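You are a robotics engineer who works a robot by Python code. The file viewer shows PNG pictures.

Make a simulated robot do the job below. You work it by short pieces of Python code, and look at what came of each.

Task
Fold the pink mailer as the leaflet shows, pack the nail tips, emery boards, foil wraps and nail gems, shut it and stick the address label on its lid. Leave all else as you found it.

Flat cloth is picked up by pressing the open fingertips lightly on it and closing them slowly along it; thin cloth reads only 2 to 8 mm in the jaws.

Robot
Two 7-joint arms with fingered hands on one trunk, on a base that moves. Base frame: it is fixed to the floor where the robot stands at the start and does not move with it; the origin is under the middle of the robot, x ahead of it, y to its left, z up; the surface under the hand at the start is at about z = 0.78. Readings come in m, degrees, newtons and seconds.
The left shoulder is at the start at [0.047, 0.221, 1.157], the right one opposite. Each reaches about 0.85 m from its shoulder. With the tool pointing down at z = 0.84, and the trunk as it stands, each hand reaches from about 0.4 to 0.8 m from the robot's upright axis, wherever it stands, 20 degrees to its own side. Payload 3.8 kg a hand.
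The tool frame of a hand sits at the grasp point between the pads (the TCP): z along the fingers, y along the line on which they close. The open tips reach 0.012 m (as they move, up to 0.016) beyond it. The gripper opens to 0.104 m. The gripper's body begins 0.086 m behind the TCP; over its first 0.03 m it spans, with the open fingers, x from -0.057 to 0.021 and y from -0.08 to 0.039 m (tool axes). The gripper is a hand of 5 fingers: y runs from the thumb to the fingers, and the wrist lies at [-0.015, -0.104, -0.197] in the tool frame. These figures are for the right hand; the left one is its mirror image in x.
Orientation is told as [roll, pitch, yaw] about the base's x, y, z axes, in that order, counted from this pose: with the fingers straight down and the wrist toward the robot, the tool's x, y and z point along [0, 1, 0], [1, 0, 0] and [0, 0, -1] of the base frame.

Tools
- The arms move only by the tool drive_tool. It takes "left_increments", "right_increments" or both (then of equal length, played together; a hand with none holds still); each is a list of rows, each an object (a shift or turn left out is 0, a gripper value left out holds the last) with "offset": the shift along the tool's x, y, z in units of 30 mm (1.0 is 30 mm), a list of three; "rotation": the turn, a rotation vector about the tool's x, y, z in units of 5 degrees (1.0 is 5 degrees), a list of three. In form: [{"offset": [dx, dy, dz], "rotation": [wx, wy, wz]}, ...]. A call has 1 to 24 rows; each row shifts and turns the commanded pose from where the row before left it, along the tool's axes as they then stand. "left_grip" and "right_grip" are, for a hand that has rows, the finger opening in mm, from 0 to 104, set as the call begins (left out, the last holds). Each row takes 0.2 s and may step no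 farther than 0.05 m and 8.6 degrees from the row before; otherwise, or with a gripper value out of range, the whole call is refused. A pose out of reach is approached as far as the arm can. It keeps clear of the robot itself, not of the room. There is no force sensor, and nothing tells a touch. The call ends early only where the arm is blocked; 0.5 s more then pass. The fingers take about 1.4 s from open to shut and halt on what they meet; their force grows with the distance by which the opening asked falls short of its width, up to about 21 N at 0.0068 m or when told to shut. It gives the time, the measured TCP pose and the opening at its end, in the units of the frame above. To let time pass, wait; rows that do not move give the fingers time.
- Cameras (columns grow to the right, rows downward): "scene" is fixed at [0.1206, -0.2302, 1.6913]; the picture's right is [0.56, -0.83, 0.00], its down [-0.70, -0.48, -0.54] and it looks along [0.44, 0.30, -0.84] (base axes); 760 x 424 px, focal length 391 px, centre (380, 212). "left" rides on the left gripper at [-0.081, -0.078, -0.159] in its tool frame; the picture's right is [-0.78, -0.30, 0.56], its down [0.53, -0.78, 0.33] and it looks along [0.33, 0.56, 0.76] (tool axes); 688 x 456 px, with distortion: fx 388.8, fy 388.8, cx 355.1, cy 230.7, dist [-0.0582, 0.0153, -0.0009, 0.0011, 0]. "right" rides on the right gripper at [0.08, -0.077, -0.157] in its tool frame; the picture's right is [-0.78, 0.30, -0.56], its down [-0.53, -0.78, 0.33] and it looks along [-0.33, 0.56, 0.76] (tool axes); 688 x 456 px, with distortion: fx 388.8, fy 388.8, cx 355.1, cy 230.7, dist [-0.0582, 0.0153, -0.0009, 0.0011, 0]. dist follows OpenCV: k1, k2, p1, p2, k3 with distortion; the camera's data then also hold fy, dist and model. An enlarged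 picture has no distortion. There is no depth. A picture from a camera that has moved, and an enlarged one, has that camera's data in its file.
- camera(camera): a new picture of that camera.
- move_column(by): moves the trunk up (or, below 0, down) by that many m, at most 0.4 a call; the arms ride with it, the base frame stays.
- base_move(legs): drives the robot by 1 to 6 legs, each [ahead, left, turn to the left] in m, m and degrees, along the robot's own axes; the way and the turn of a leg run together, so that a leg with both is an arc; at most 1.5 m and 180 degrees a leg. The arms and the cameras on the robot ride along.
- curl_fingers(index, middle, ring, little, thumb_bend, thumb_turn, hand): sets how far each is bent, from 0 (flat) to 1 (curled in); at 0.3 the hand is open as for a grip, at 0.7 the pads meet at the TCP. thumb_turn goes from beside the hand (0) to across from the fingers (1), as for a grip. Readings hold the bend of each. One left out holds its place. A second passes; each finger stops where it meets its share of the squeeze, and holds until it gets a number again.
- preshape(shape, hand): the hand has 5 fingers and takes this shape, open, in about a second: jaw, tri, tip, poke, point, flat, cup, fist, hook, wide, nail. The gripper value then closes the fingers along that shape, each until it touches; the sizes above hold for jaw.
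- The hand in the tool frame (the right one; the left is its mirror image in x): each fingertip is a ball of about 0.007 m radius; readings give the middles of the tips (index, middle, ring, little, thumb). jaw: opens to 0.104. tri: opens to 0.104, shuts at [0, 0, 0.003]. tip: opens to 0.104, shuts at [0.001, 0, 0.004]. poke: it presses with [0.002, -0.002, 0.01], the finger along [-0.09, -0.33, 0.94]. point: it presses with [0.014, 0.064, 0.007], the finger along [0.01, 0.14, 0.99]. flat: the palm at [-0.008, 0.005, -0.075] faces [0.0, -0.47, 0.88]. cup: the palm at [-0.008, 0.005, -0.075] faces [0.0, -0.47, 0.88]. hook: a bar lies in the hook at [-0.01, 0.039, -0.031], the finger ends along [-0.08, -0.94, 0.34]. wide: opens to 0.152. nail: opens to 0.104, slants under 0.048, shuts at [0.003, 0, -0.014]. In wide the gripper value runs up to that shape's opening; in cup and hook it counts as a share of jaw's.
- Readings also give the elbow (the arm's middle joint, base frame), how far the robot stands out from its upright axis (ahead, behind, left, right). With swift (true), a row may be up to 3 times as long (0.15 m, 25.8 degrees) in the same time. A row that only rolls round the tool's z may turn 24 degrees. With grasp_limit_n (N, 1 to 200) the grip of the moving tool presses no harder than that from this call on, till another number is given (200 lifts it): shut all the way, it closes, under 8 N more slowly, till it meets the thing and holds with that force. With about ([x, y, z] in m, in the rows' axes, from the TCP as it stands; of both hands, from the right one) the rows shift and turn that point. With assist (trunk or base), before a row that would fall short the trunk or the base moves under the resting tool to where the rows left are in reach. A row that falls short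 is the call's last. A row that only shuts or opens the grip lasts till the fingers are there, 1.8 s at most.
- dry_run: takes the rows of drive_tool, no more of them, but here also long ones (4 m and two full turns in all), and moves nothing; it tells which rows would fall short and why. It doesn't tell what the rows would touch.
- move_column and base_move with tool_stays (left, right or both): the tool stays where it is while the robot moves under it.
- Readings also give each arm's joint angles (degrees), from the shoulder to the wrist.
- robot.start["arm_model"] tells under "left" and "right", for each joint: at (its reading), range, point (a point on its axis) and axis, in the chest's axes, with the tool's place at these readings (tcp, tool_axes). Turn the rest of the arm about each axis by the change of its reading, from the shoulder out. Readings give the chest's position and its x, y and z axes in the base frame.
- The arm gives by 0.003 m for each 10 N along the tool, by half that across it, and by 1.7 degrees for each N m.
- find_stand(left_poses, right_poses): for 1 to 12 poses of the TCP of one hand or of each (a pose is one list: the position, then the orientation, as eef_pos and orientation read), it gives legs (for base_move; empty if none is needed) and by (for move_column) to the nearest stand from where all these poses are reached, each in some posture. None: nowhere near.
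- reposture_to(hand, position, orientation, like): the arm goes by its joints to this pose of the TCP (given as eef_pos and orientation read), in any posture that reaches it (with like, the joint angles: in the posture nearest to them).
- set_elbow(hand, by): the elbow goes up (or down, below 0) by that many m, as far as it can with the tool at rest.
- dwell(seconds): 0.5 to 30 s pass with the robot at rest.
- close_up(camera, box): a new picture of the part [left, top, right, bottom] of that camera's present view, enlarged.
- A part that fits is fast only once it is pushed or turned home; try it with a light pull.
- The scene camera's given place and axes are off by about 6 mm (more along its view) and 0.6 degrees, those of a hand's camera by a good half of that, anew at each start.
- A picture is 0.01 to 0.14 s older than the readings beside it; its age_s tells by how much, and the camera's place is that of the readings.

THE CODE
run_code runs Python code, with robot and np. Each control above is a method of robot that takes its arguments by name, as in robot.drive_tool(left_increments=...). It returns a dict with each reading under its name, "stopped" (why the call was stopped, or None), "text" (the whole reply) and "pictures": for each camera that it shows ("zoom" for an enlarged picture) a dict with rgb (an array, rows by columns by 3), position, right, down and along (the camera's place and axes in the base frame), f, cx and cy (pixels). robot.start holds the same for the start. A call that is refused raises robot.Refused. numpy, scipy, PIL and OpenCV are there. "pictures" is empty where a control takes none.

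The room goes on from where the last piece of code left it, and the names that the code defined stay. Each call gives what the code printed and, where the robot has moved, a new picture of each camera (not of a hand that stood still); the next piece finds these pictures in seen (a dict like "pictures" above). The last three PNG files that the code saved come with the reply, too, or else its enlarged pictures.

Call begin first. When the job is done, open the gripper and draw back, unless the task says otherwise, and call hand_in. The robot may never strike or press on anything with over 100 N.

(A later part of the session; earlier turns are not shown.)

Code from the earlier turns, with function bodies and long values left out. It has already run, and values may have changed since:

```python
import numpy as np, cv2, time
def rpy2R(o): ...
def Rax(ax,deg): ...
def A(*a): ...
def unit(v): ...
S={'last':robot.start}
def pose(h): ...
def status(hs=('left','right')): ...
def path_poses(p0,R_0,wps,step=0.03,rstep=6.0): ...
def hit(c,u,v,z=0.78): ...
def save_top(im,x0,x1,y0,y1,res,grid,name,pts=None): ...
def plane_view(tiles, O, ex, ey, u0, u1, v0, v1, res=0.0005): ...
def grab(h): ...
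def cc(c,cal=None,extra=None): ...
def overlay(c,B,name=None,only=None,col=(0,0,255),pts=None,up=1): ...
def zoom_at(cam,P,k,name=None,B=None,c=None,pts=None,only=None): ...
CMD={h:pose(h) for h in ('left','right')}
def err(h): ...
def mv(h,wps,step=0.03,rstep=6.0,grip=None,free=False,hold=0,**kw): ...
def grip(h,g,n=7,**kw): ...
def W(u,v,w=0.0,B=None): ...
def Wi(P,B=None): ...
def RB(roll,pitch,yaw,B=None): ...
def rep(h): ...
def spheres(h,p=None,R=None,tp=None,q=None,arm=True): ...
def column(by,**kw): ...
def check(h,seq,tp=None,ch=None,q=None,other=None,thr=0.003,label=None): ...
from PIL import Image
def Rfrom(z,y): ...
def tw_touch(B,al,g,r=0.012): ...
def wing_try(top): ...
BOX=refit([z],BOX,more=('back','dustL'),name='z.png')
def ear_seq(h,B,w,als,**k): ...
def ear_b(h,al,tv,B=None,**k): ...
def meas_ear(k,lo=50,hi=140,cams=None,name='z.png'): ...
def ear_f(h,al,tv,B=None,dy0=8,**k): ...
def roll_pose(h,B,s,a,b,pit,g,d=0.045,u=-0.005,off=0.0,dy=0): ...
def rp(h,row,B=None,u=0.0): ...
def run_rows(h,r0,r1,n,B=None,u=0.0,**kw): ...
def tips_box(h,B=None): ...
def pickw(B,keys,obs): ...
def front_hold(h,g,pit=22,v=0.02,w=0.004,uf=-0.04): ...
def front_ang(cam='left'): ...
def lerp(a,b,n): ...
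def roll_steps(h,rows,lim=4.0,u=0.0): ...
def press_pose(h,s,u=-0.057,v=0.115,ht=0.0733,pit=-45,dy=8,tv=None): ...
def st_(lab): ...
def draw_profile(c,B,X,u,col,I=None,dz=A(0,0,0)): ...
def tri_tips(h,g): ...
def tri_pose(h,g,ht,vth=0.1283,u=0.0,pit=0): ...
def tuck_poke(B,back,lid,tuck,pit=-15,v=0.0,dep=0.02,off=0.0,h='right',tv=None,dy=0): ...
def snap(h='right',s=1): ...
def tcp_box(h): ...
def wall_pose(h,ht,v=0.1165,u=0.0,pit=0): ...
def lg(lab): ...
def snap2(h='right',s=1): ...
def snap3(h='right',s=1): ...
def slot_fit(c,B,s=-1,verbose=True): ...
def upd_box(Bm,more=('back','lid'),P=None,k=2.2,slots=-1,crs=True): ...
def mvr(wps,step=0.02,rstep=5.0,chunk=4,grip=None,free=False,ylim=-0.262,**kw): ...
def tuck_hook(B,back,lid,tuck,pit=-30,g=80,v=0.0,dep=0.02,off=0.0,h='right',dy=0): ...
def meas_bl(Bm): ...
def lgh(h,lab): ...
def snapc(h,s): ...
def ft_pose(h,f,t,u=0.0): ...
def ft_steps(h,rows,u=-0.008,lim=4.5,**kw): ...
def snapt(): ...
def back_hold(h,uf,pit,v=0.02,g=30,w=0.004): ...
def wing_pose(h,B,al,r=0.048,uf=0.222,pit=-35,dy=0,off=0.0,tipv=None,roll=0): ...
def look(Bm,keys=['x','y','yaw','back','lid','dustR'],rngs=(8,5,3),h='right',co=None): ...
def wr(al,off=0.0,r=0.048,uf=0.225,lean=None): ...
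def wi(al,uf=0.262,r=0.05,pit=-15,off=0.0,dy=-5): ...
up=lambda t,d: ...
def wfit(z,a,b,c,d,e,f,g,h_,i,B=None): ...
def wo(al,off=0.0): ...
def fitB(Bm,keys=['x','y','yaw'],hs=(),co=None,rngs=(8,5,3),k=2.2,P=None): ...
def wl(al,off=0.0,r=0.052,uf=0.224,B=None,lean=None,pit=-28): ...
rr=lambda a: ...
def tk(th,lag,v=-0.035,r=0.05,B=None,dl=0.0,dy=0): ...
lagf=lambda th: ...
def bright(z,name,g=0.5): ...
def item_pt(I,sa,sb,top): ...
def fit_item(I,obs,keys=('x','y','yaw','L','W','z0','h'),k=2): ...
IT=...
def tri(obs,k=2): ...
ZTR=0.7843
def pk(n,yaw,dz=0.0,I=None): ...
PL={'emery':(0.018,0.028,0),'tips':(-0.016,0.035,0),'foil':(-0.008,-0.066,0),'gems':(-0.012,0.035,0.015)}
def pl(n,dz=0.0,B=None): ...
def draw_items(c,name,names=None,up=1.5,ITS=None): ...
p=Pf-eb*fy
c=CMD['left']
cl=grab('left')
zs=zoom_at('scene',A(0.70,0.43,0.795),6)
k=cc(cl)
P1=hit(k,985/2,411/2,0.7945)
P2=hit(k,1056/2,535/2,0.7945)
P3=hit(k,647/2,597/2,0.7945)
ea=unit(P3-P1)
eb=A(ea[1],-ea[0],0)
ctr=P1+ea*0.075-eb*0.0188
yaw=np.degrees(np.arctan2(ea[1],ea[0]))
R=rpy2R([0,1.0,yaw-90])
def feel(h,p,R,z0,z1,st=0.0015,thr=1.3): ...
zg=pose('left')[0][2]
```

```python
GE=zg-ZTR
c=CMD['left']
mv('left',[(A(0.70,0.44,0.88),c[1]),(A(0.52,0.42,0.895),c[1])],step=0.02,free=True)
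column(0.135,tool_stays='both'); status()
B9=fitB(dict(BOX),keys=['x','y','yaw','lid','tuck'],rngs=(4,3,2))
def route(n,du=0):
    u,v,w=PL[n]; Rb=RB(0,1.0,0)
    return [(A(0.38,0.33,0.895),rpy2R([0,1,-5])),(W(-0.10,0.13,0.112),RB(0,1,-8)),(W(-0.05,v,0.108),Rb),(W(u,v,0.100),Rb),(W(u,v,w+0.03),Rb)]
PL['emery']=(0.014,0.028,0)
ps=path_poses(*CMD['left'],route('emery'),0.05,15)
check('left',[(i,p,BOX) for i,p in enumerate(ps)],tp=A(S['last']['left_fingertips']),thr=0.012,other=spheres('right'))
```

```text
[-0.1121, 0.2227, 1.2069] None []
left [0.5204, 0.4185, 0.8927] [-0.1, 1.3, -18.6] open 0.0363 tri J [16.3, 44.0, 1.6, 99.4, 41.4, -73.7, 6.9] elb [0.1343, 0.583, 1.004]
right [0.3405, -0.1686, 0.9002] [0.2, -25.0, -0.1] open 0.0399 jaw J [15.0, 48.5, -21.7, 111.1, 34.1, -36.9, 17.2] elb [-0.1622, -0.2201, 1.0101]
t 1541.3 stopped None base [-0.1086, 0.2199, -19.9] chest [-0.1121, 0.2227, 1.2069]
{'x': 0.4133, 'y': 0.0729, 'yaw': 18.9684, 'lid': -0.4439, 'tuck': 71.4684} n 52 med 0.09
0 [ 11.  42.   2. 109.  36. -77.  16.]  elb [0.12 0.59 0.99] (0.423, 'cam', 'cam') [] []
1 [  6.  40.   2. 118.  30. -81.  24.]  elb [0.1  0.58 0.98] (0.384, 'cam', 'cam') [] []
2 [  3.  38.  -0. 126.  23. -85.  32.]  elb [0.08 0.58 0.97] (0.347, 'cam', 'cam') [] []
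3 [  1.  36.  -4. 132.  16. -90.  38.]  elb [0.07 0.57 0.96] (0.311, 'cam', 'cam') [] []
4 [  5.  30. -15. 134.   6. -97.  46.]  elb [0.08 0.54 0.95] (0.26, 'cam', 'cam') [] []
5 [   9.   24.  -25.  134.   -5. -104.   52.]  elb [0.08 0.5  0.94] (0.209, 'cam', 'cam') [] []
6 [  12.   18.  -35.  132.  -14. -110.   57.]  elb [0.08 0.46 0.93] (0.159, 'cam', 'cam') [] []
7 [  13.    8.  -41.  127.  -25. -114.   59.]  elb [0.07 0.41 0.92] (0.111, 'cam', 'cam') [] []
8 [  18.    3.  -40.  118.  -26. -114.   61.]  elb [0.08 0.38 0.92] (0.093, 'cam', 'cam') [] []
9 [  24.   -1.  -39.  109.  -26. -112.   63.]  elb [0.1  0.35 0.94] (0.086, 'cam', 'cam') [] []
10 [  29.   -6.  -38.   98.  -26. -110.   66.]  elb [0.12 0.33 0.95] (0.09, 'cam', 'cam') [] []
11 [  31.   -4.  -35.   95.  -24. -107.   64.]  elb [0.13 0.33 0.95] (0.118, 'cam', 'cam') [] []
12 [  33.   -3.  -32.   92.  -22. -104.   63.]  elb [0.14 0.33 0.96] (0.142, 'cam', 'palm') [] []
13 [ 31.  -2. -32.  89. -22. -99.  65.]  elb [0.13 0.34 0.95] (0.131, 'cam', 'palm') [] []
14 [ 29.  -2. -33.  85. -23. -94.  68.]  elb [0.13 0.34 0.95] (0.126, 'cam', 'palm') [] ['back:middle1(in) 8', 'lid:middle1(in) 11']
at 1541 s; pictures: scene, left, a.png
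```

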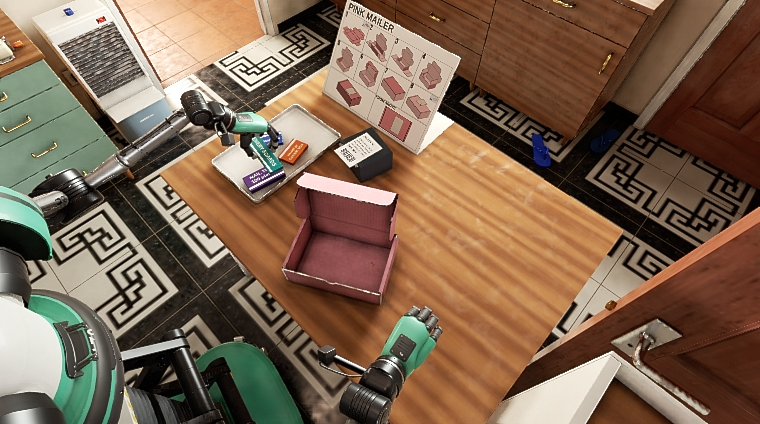

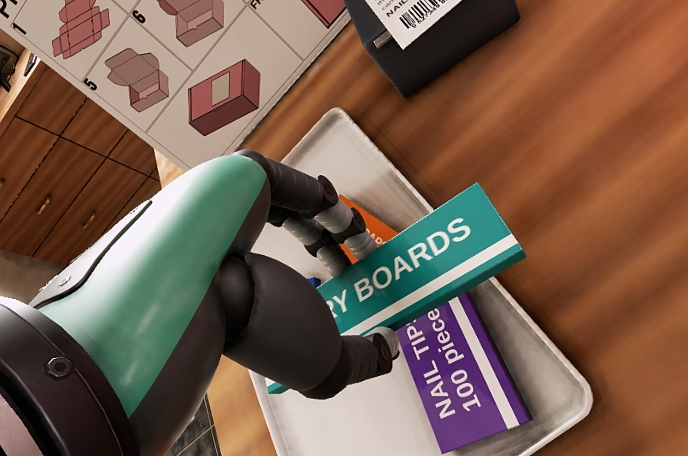

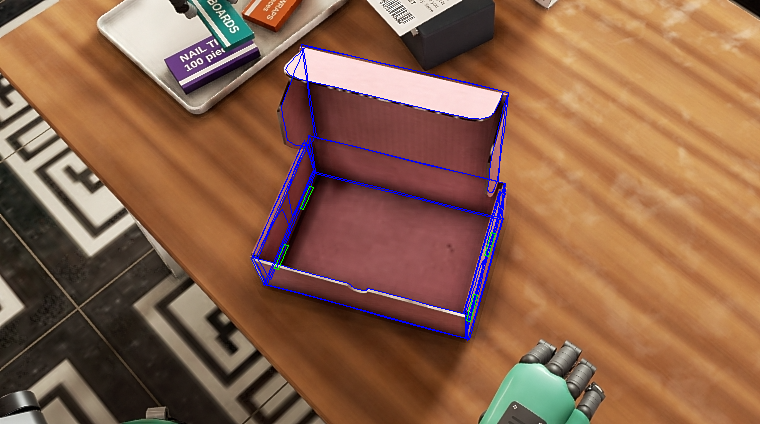

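```python
def route(n,y0=-20):
    u,v,w=PL[n]; Rb=RB(0,1.0,0)
    return [(A(0.39,0.33,0.895),rpy2R([0,1,y0])),(W(-0.085,0.13,0.110),RB(0,1,-35)),(W(-0.035,v,0.105),RB(0,1,-14)),(W(u,v,0.098),Rb)]
ps=path_poses(*CMD['left'],route('emery'),0.06,15)
check('left',[(i,p,BOX) for i,p in enumerate(ps)],tp=A(S['last']['left_fingertips']),thr=0.012)
mv('left',route('emery'),step=0.022,rstep=4,free=True); rep('left')
B9=fitB(dict(BOX),keys=['x','y','yaw','lid','tuck'],hs=['left'],rngs=(4,3,2))
```

```text
0 [ 10.  43.   3. 111.  38. -76.  13.]  elb [0.11 0.59 0.99]  [] []
1 [  4.  41.   2. 120.  34. -79.  19.]  elb [0.09 0.59 0.98]  [] []
2 [  0.  40.  -1. 129.  29. -82.  24.]  elb [0.07 0.59 0.98]  [] []
3 [  3.  36.  -9. 132.  21. -87.  30.]  elb [0.08 0.57 0.96]  [] []
4 [  6.  31. -18. 134.  12. -91.  35.]  elb [0.08 0.54 0.95]  [] []
5 [ 10.  26. -27. 134.   4. -96.  39.]  elb [0.09 0.51 0.94]  [] []
6 [  13.   20.  -36.  132.   -4. -100.   43.]  elb [0.09 0.47 0.93]  [] []
7 [  21.   10.  -38.  118.  -10. -103.   49.]  elb [0.11 0.41 0.93]  [] []
8 [  30.    2.  -38.  102.  -16. -103.   57.]  elb [0.13 0.36 0.95]  [] []
9 [  34.   -1.  -34.   92.  -19. -104.   65.]  elb [0.15 0.34 0.96]  [] []
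left err mm [-0.6  1.2  1.3] deg [-0.  -0.  -0.2] bend [0.56, 0.56, 1.0, 1.0, 0.57, 1.0] J [35.3, 1.1, -35.7, 91.7, -16.6, -104.4, 66.6] elb [0.1542, 0.348, 0.964]
{'x': 0.4132, 'y': 0.073, 'yaw': 18.9128, 'lid': -0.4314, 'tuck': 71.3983} n 49 med 0.12
at 1547 s; pictures: scene, left, a.png, b.png
```

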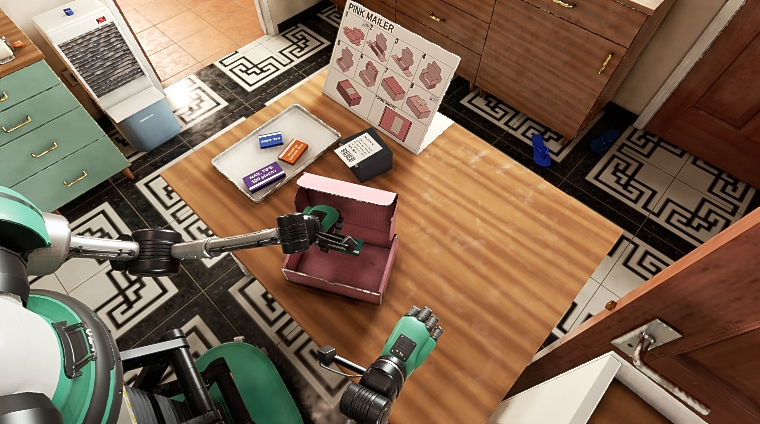

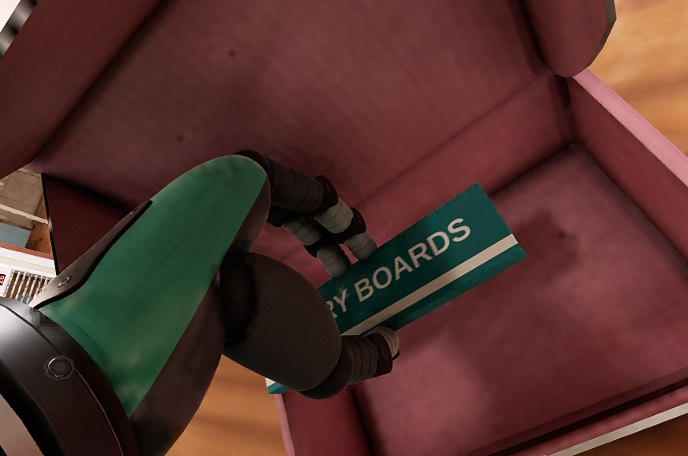

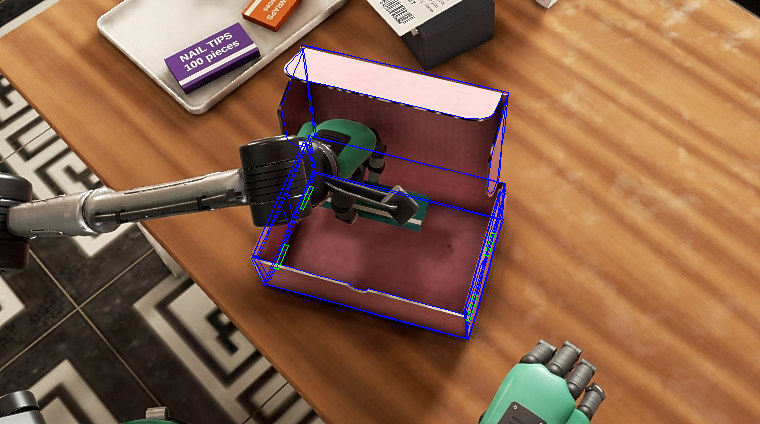

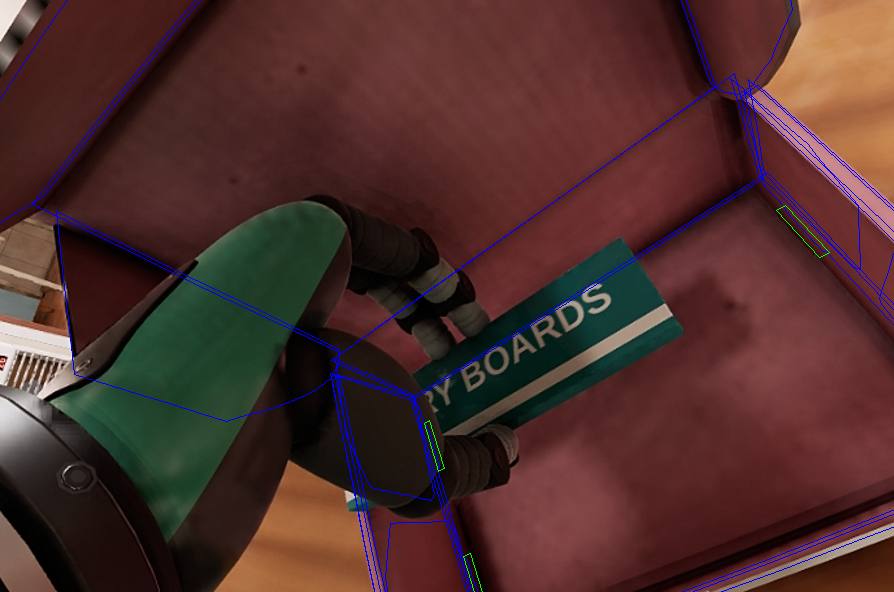

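```python
cl=grab('left'); k=cc(cl); zt=pose('left')[0][2]-0.002
for px in ((478,183),(520,243),(266,381)): print(Wi(hit(k,*px,zt)).round(4))
print('corner',Wi(hit(k,576,142,BOX['z'])).round(4))
```

```text
[ 0.0323 -0.0453  0.0978]
[-0.0021 -0.0458  0.0978]
[0.0022 0.1    0.0978]
corner [ 0.0752 -0.1101  0.    ]
at 1547 s; pictures: none, as the robot has not moved
```

```python
Rb=RB(0,1.0,0)
mv('left',(W(0.014,0.028,0.03),Rb),step=0.012); rep('left')
feel('left',W(0.014,0.028),Rb,BOX['z']+GE+0.005,BOX['z']+GE-0.003,st=0.002,thr=2.0)
grip('left',45,4); mv('left',(W(0.010,0.028,0.04),Rb),step=0.008,free=True)
mv('left',(W(-0.026,0.028,0.04),Rb),step=0.012,grip=4,hold=4,free=True)
zoom_at('left',W(0.02,0.0,0.01),1.5,'a.png'); print(np.round(S['last']['left_fingertips'],4)[[0,1,4]])
tp=A(S['last']['left_fingertips'])
check('left',[(u,(W(u,0.028,0.0135),Rb),BOX) for u in (-0.026,0.012,0.018)],tp=tp,thr=0.012)
```

```text
left err mm [ 0.7 -0.3 -1.1] deg [ 0.2 -0.2 -0.2] bend [0.57, 0.57, 1.0, 1.0, 0.57, 1.0] J [31.7, 2.0, -37.8, 84.7, -17.2, -95.0, 71.6] elb [0.1411, 0.3575, 0.956]
0.8009 [0.4187 0.1042 0.8007] [ 1.6  0.8 -0.2]
0.7989 [0.4183 0.1036 0.797 ] [ 1.2  0.2 -1.9]
0.7969 [0.418  0.1053 0.7968] [ 0.9  1.9 -0.1]
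0.7949 [0.4186 0.1035 0.7955] [1.5 0.1 0.6]
0.7929 [0.4185 0.1036 0.7953] [1.4 0.2 2.4]
[[-0.0082  0.009   0.004 ]
 [ 0.0089  0.0084  0.0043]
 [ 0.0007 -0.0094  0.0013]]
-0.026 [ 28.   1. -41.  87. -19. -97.  76.]  elb [0.12 0.36 0.95]  [] ['base:middle3(in) 2', 'front:thumb1(in) 7']
0.012 [ 31.   2. -39.  83. -17. -93.  73.]  elb [0.14 0.36 0.95]  [] ['base:middle3(in) 2']
0.018 [ 32.   2. -38.  82. -17. -93.  73.]  elb [0.14 0.36 0.96]  [] ['base:middle3(in) 2']
at 1557 s; pictures: scene, left, a.png
```

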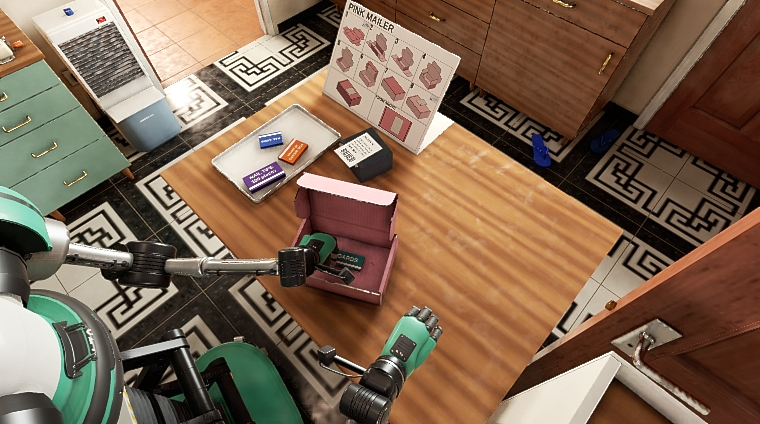

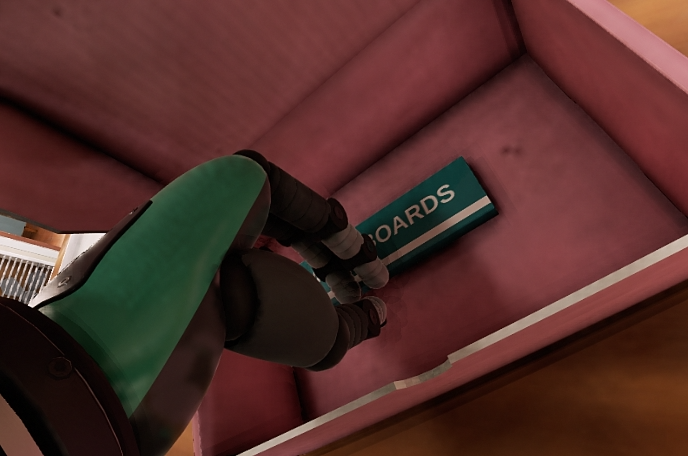

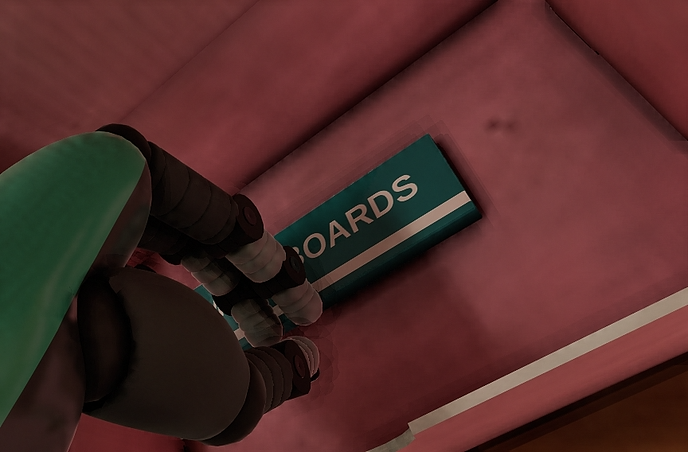

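```python
mv('left',(W(-0.027,0.028,0.014),Rb),step=0.006); rep('left')
mv('left',(W(0.012,0.028,0.0135),Rb),step=0.005); rep('left')
mv('left',[(W(0.002,0.028,0.016),Rb),(W(-0.005,0.028,0.06),Rb),(W(-0.02,0.028,0.105),RB(0,1,-10))],step=0.012,free=True)
B9=fitB(dict(BOX),keys=['x','y','yaw'],hs=['left'],rngs=(6,3,2))
```

```text
left err mm [-0.5  0.4  1.2] deg [ 0.1 -0.4  0.2] bend [0.67, 0.69, 0.95, 0.96, 0.69, 1.0] J [28.1, 0.7, -41.4, 87.2, -20.0, -96.9, 75.7] elb [0.1206, 0.3553, 0.9431]
left err mm [-0.1  1.6 -0.1] deg [ 0.2 -0.5  0.2] bend [0.68, 0.69, 0.95, 0.96, 0.69, 1.0] J [30.8, 2.0, -38.3, 83.2, -17.8, -93.3, 73.3] elb [0.1377, 0.3593, 0.9514]
{'x': 0.4163, 'y': 0.0757, 'yaw': 18.7809} n 58 med 0.39
at 1563 s; pictures: scene, left, a.png, b.png
```

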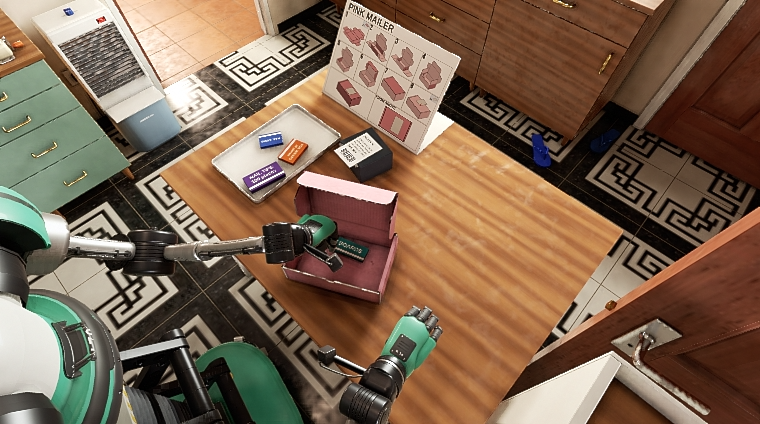

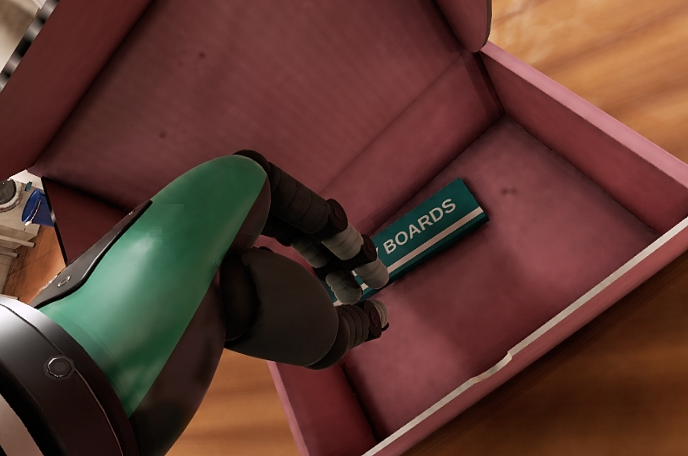

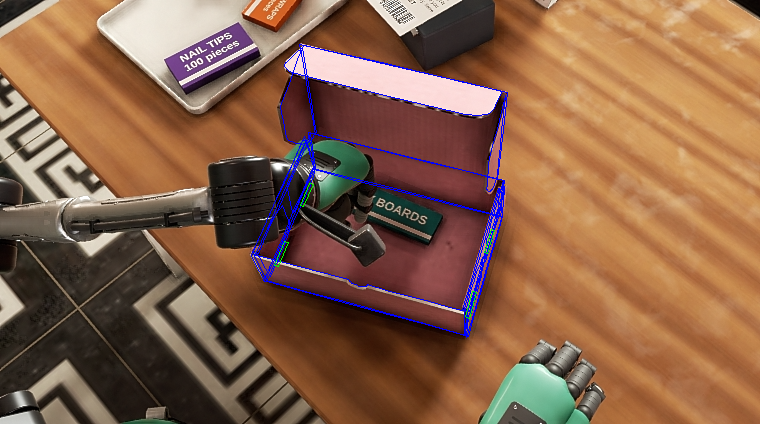

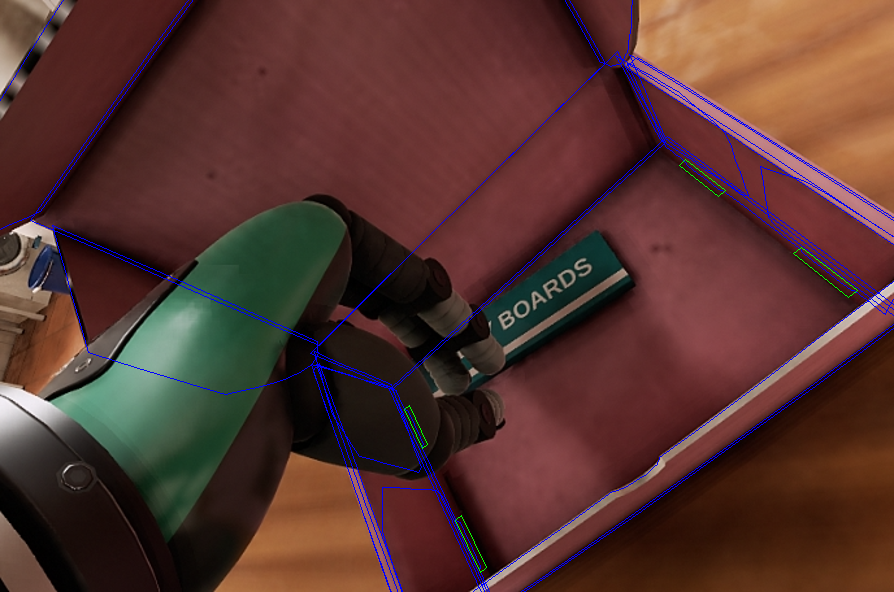

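```python
for k_ in ('x','y','yaw'): BOX[k_]=B9[k_]
cl=grab('left'); k=cc(cl); zt=BOX['z']+0.010
for px in ((459,178),(484,207),(372,236),(362,293)): print(Wi(hit(k,*px,zt)).round(4))
print('corner',Wi(hit(k,505,114,BOX['z'])).round(4))
```

```text
[ 0.0533 -0.0525  0.01  ]
[ 0.0214 -0.0508  0.01  ]
[0.0674 0.0282 0.01  ]
[0.0334 0.0606 0.01  ]
corner [ 0.0753 -0.1113  0.    ]
at 1563 s; pictures: none, as the robot has not moved
```

```python
Rb=RB(0,1.0,0)
mv('left',[(W(-0.012,-0.022,0.09),Rb),(W(-0.008,-0.022,0.03),Rb)],step=0.015,free=True)
mv('left',(W(-0.008,-0.022,0.014),Rb),step=0.006)
mv('left',(W(0.0155,-0.022,0.0135),Rb),step=0.004); rep('left')
mv('left',[(W(0.004,-0.022,0.016),Rb),(W(-0.005,-0.015,0.06),Rb),(W(-0.025,0.02,0.108),RB(0,1,-14))],step=0.012,free=True)
B9=fitB(dict(BOX),keys=['x','y','yaw'],hs=['left'],rngs=(6,3,2))
for k_ in ('x','y','yaw'): BOX[k_]=B9[k_]
```

```text
left err mm [-0.5  2.   0.9] deg [ 0.  -0.1 -0.1] bend [0.68, 0.7, 0.95, 0.96, 0.69, 1.0] J [41.6, -1.0, -44.7, 68.7, -11.0, -89.7, 78.4] elb [0.1697, 0.3275, 0.9851]
{'x': 0.4165, 'y': 0.076, 'yaw': 18.5681} n 61 med 0.36
at 1570 s; pictures: scene, left, a.png, b.png
```

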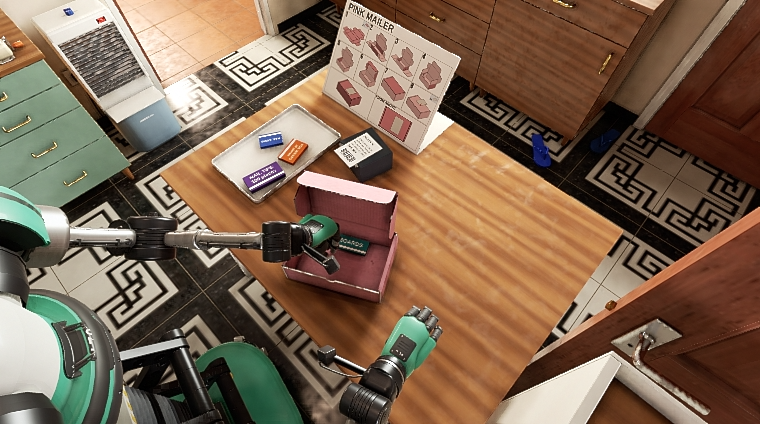

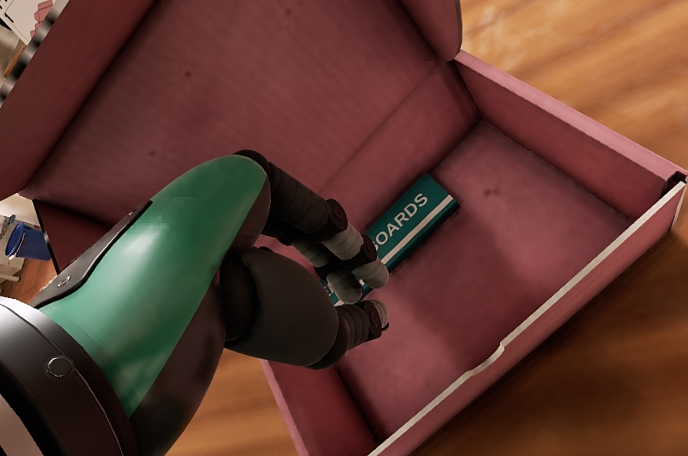

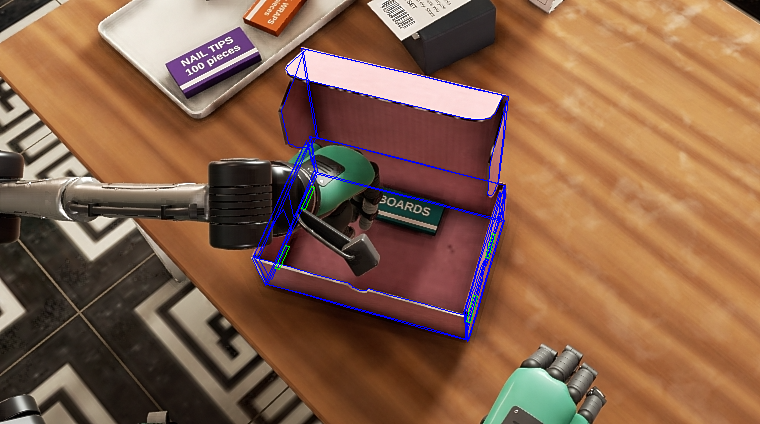

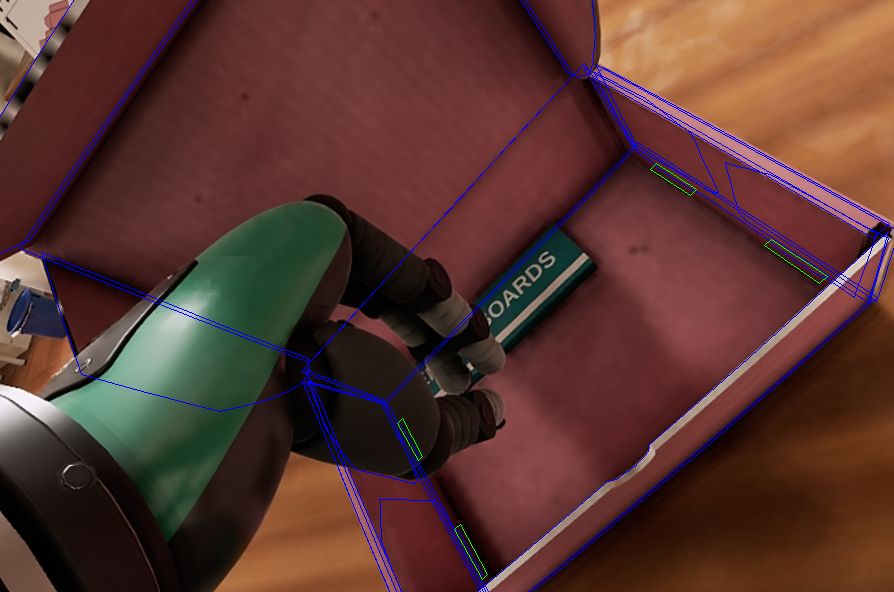

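```python
def out_route(y0): return [(W(-0.085,0.13,0.112),RB(0,1,-35)),(A(0.39,0.33,0.895),rpy2R([0,1,y0]))]
I=IT['tips']; R=rpy2R([0,1,I['yaw']-90])
wp=out_route(-50)+[(A(I['x'],I['y'],0.87),R),(A(I['x'],I['y'],0.835),R)]
check('left',[(i,p,BOX) for i,p in enumerate(path_poses(*CMD['left'],wp,0.07,20))],tp=tri_tips('left',72),thr=0.012)
mv('left',wp[:2],step=0.025,rstep=5); mv('left',wp[2:],step=0.02,rstep=5,grip=74,free=True,hold=2,grasp_limit_n=200); rep('left')
cl=grab('left'); draw_items(cl,'a.png',['tips','foil'],up=2)
```

```text
0 [  29.   19.  -44.  117.    0. -102.   58.]  elb [0.15 0.44 0.96]  [] []
1 [ 21.  30. -42. 132.   6. -99.  53.]  elb [0.13 0.51 0.96]  [] []
2 [ 15.  44. -29. 134.  23. -84.  41.]  elb [0.13 0.58 0.99]  [] []
3 [  8.  56. -16. 130.  42. -70.  24.]  elb [0.12 0.63 1.04]  [] []
4 [  1.  61.  -4. 122.  61. -62.  -0.]  elb [0.11 0.65 1.06]  [] []
5 [ 11.  58.  -6. 104.  80. -69. -37.]  elb [0.13 0.63 1.05]  [] []
6 [ 27.  52. -12.  83.  86. -85. -67.]  elb [0.17 0.6  1.05]  [] []
7 [  47.   45.  -21.   55.   83. -100.  -97.]  elb [0.22 0.55 1.07]  [] []
8 [  47.   43.  -22.   50.   81.  -97. -101.]  elb [0.22 0.54 1.06]  ['TRAY:middle3 10'] []
left err mm [ 2.1 -0.8  0.8] deg [-0.1 -0.2  0.2] bend [0.42, 0.41, 0.95, 0.96, 0.4, 0.99] J [48.4, 45.1, -28.0, 50.5, 86.4, -94.4, -100.3] elb [0.2245, 0.5457, 1.0673]
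at 1577 s; pictures: scene, left, a.png
```

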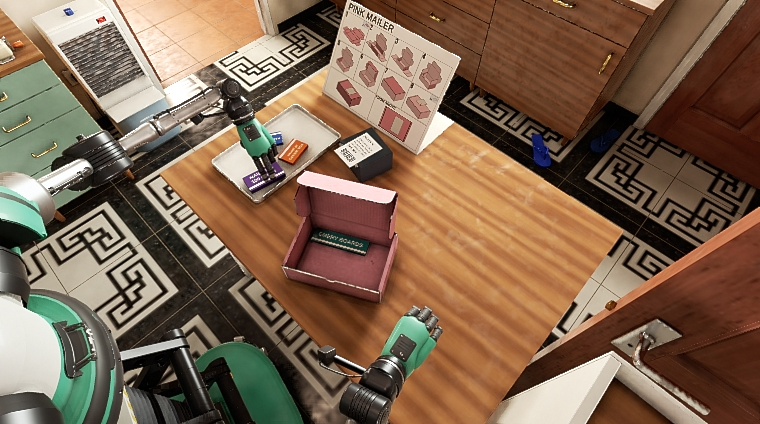

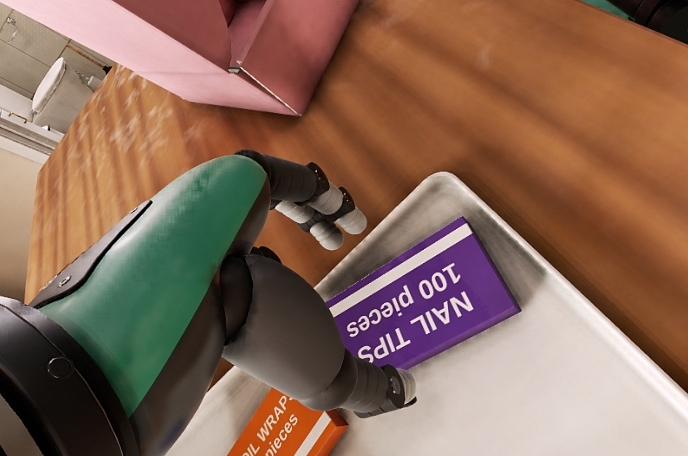

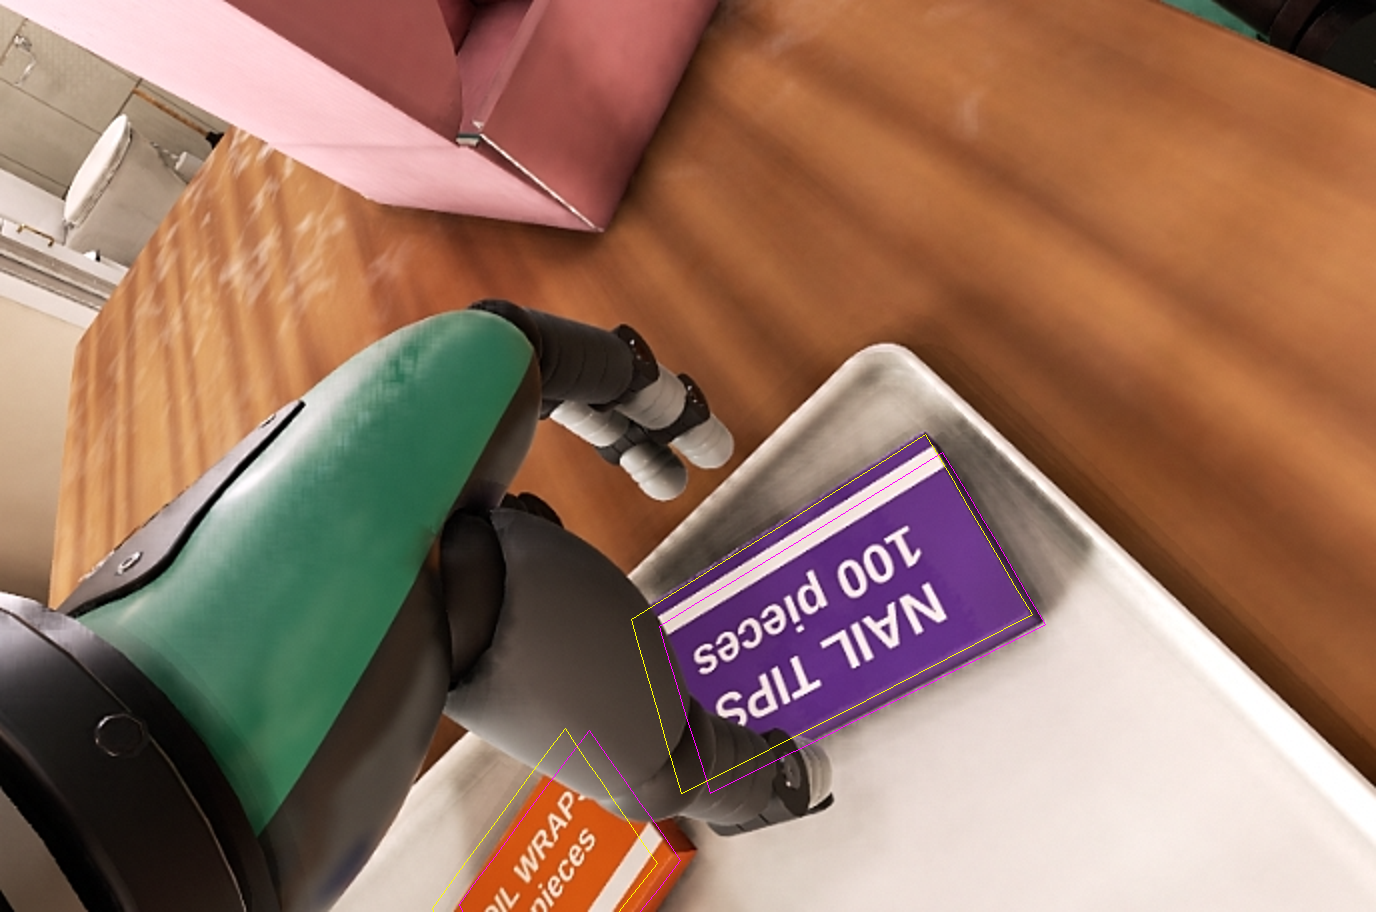

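```python
pc=A(I['x']-0.001,I['y']+0.001,0)
mv('left',(A(pc[0],pc[1],0.815),R),step=0.01,grip=68,free=True,hold=2); rep('left')
feel('left',pc,R,0.806,0.798,st=0.004,thr=2.5)
grip('left',0,7,grasp_limit_n=10); print(S['last']['left_opening'],np.round(S['last']['left_fingertips'],4)[[0,1,4]]); rep('left')
GT=pose('left')[0][2]-ZTR
mv('left',up(CMD['left'],0.04),step=0.008); print(S['last']['left_opening'],GT)
```

```text
left err mm [0.2 0.5 0.8] deg [-0.1 -0.2  0.2] bend [0.43, 0.44, 0.95, 0.96, 0.46, 0.99] J [47.5, 44.1, -28.1, 48.1, 85.9, -92.8, -102.7] elb [0.2228, 0.5407, 1.0589]
0.806 [0.5013 0.4307 0.8054] [-0.1  1.1 -0.6]
0.802 [0.5005 0.4296 0.8024] [-0.9 -0.   0.4]
0.798 [0.5021 0.431  0.7984] [0.7 1.4 0.4]
0.0524 [[-0.0085  0.0337  0.0043]
 [ 0.0083  0.0345  0.0041]
 [-0.0001 -0.0342  0.0032]]
left err mm [0.7 1.4 0.5] deg [0.2 0.  0. ] bend [0.49, 0.49, 1.0, 1.0, 0.5, 1.0] J [48.2, 42.4, -28.9, 44.1, 84.7, -91.8, -105.3] elb [0.2265, 0.5309, 1.0582]
0.0525 0.01419999999999999
at 1583 s; pictures: scene, left
```

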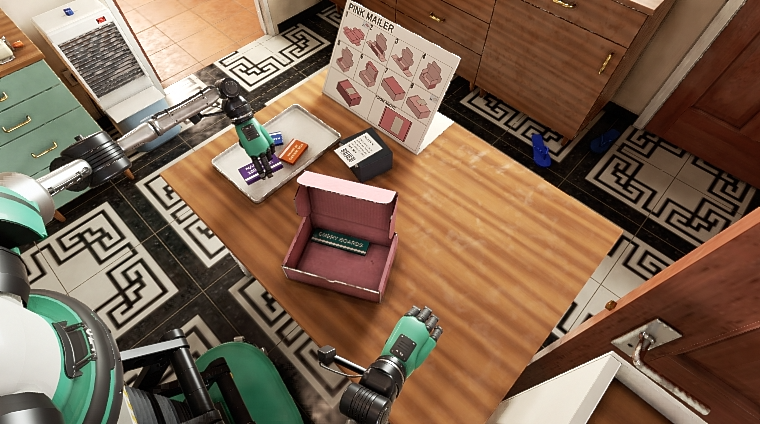

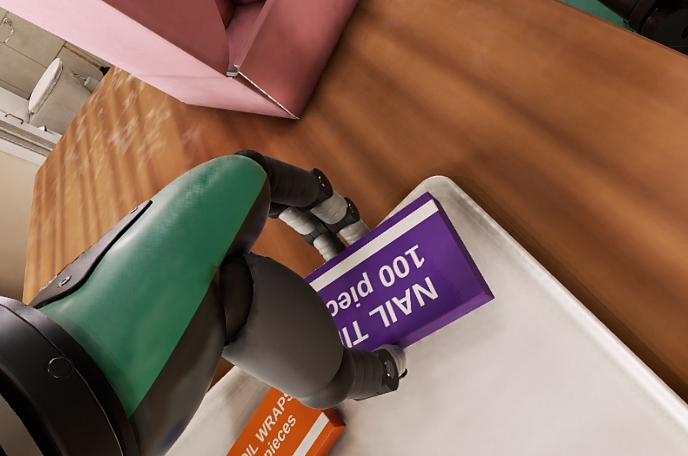

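```python
zs=zoom_at('scene',W(0,0,0.02),5); im=plane_view([cc(zs)],W(0,0,0.010),Rax('z',BOX['yaw'])@A(1,0,0),Rax('z',BOX['yaw'])@A(0,1,0),-0.09,0.09,-0.13,0.13,0.0003)
save_top((255*(im/255.)**0.6).astype(np.uint8),-0.09,0.09,-0.13,0.13,0.0003,0.02,'c.png')
PL['tips']=(-0.017,0.038,0)
c=CMD['left']
wp=[(A(0.49,0.42,0.885),c[1])]+route('tips',-50)
mv('left',wp,step=0.022,rstep=4,free=True); rep('left'); print(S['last']['left_opening'])
cl=grab('left'); overlay(cl,BOX,'a.png',up=1.3)
check('left',[('pl',(W(-0.017,0.038,0.014),Rb),BOX)],tp=tri_tips('left',60),thr=0.012)
```

```text
left err mm [-0.4 -0.2 -1.4] deg [ 0.2  0.1 -0.1] bend [0.49, 0.49, 1.0, 1.0, 0.5, 1.0] J [37.0, 7.8, -44.2, 97.5, -8.5, -108.8, 74.2] elb [0.1695, 0.3764, 0.9714]
0.0523
pl [ 32.   8. -47.  89. -11. -97.  80.]  elb [0.15 0.38 0.96]  [] ['base:middle3(in) 1', 'front:thumb2(in) 4']
at 1592 s; pictures: scene, left, c.png, a.png
```

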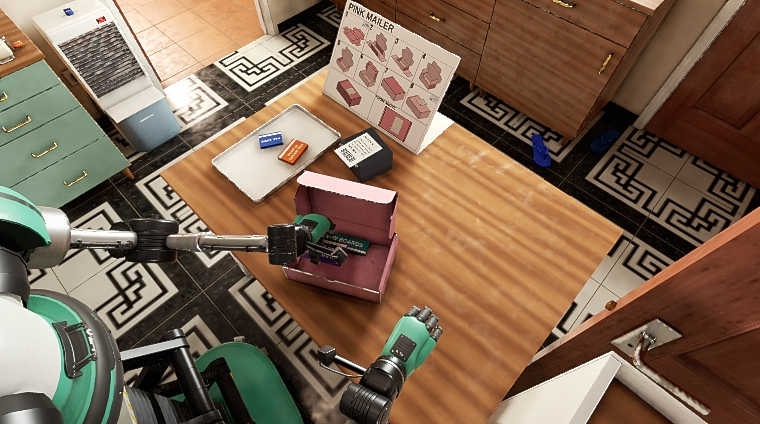

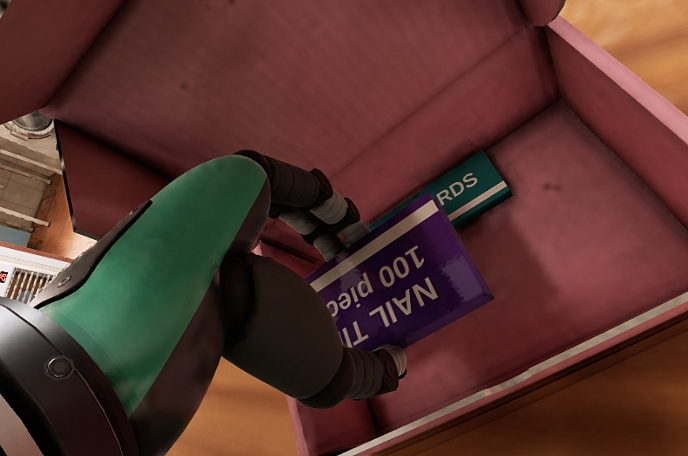

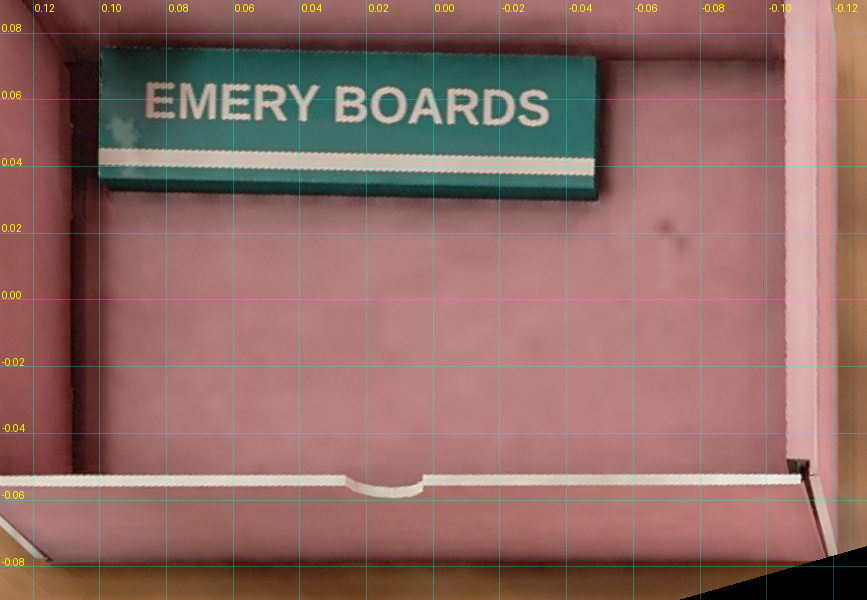

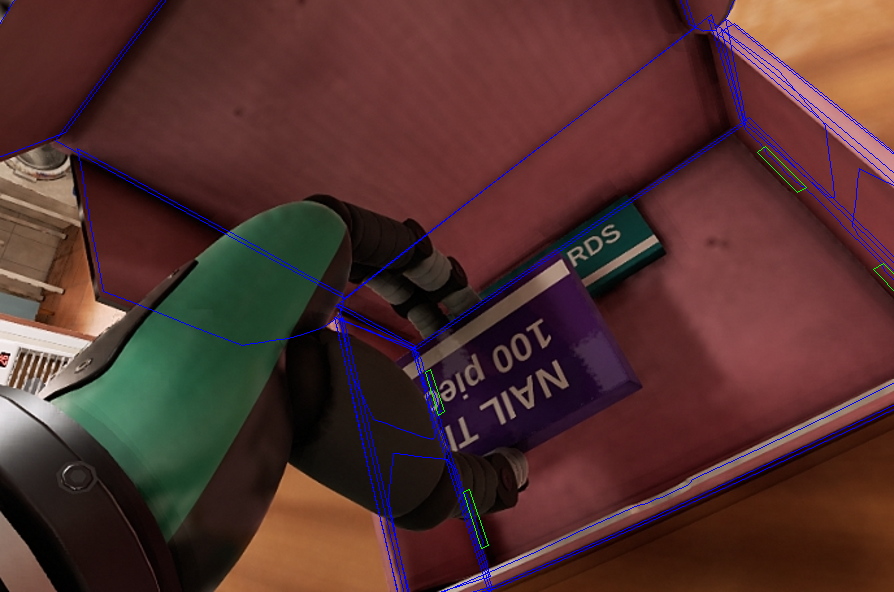

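```python
u,v=-0.0155,0.038
mv('left',(W(u,v,0.032),Rb),step=0.01); rep('left')
feel('left',W(u,v),Rb,BOX['z']+GT+0.005,BOX['z']+GT-0.003,st=0.002,thr=1.8)
grip('left',60,4); print(S['last']['left_opening'])
mv('left',[(W(u+0.002,v,0.05),Rb),(W(-0.02,v,0.108),RB(0,1,-12))],step=0.01,free=True)
B9=fitB(dict(BOX),keys=['x','y','yaw'],hs=['left'],rngs=(6,3,2))
for k_ in ('x','y','yaw'): BOX[k_]=B9[k_]
I=IT['foil']; R=rpy2R([0,1,I['yaw']])
wp=out_route(-15)+[(A(I['x']-0.02,I['y'],0.87),R),(A(I['x']+0.002,I['y']+0.001,0.83),R)]
check('left',[(i,p,BOX) for i,p in enumerate(path_poses(*CMD['left'],wp,0.07,20))],tp=tri_tips('left',98),thr=0.012)
```

```text
left err mm [-1.2  0.3 -1.8] deg [-0.1 -0.  -0.1] bend [0.49, 0.49, 1.0, 1.0, 0.5, 1.0] J [32.4, 8.2, -45.6, 91.4, -10.7, -99.7, 78.1] elb [0.1526, 0.3832, 0.9561]
0.8027 [0.3893 0.1078 0.8027] [-0.4  0.7  0. ]
0.8007 [0.3889 0.1075 0.8006] [-0.8  0.4 -0.1]
0.7987 [0.3897 0.1072 0.7986] [-0.   0.1 -0.1]
0.7967 [0.3903 0.1079 0.7975] [0.6 0.8 0.8]
0.7947 [0.3905 0.1077 0.797 ] [0.8 0.6 2.3]
0.0601
{'x': 0.4172, 'y': 0.0764, 'yaw': 18.7143} n 57 med 0.34
0 [  29.   21.  -44.  119.    1. -103.   59.]  elb [0.15 0.45 0.96]  [] []
1 [ 22.  31. -42. 132.   7. -98.  54.]  elb [0.14 0.51 0.96]  [] []
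2 [ 17.  40. -32. 134.  15. -92.  51.]  elb [0.13 0.56 0.98]  [] []
3 [ 10.  49. -21. 133.  23. -84.  48.]  elb [0.12 0.6  1.01]  [] []
4 [  3.  55. -10. 129.  31. -76.  43.]  elb [0.1  0.63 1.03]  [] []
5 [ 10.  53. -11. 118.  32. -75.  40.]  elb [0.12 0.62 1.03]  [] []
6 [ 18.  50. -14. 106.  32. -74.  37.]  elb [0.14 0.6  1.03]  [] []
7 [ 27.  46. -16.  93.  30. -72.  34.]  elb [0.17 0.57 1.02]  [] []
8 [ 37.  42. -18.  77.  28. -68.  30.]  elb [0.2  0.54 1.03]  [] []
9 [ 41.  37. -21.  64.  26. -61.  27.]  elb [0.21 0.52 1.03]  ['TRAY:middle3 5'] []
at 1601 s; pictures: scene, left, a.png, b.png
```

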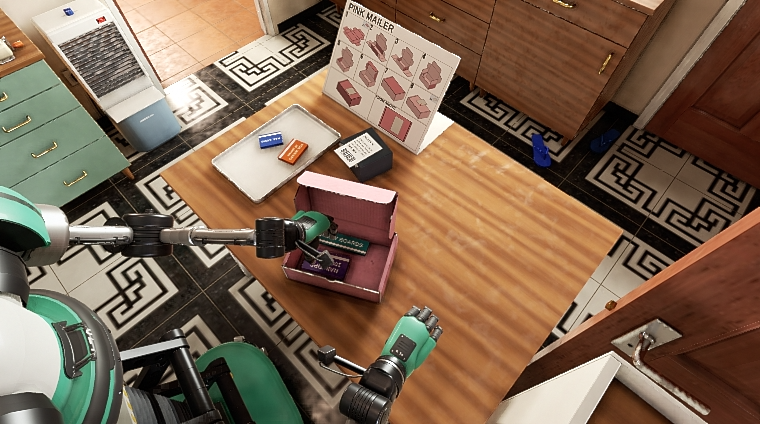

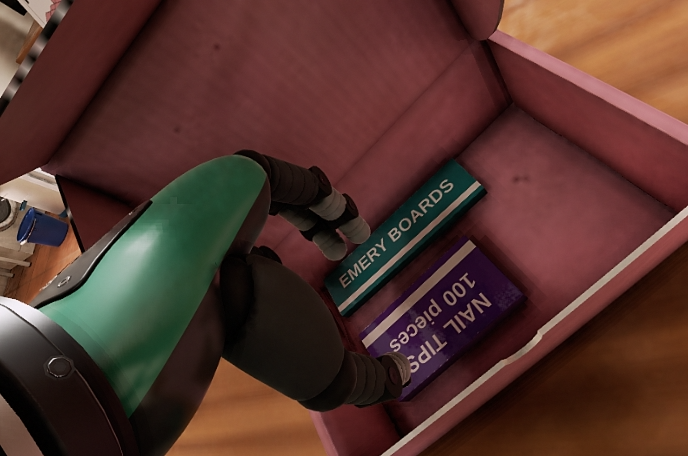

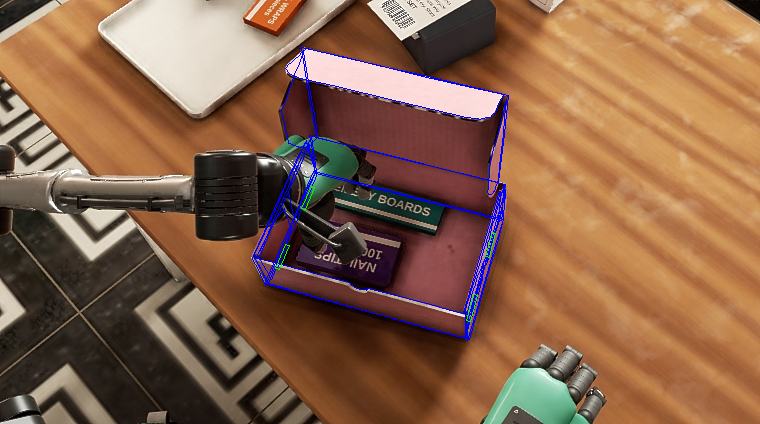

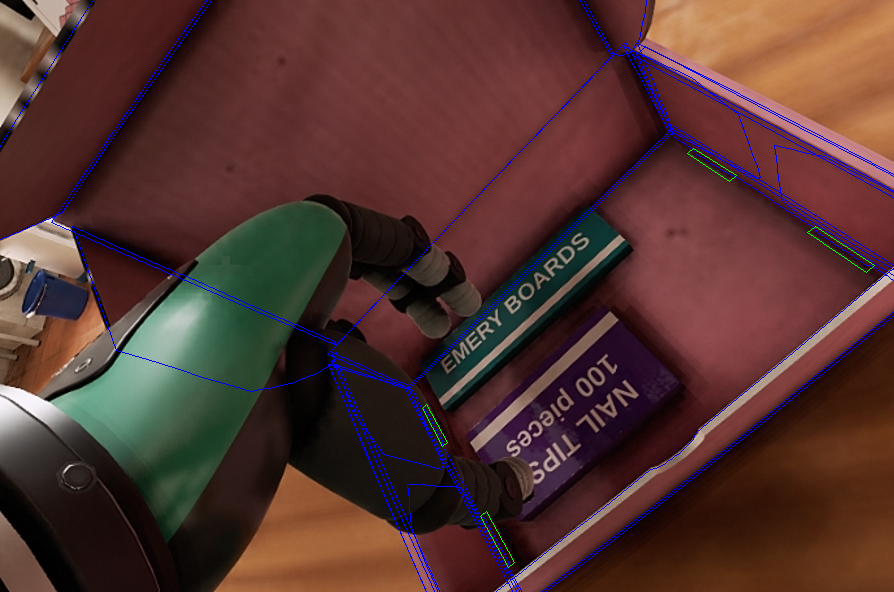

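```python
mv('left',wp[:2],step=0.025,rstep=5); mv('left',wp[2:],step=0.022,rstep=5,grip=100,free=True,hold=2,grasp_limit_n=200); rep('left')
print(np.round(S['last']['left_fingertips'],4)[[0,1,4]])
cl=grab('left'); draw_items(cl,'a.png',['gems','foil'],up=2)
```

```text
left err mm [-0.6 -0.1 -0.9] deg [ 0.1  0.1 -0.1] bend [0.32, 0.32, 0.95, 0.96, 0.34, 0.98] J [41.0, 38.1, -21.9, 64.9, 26.9, -61.0, 27.8] elb [0.2094, 0.5202, 1.0324]
[[-0.0082  0.057   0.0036]
 [ 0.008   0.0573  0.0038]
 [-0.0001 -0.0567  0.0018]]
at 1607 s; pictures: scene, left, a.png
```

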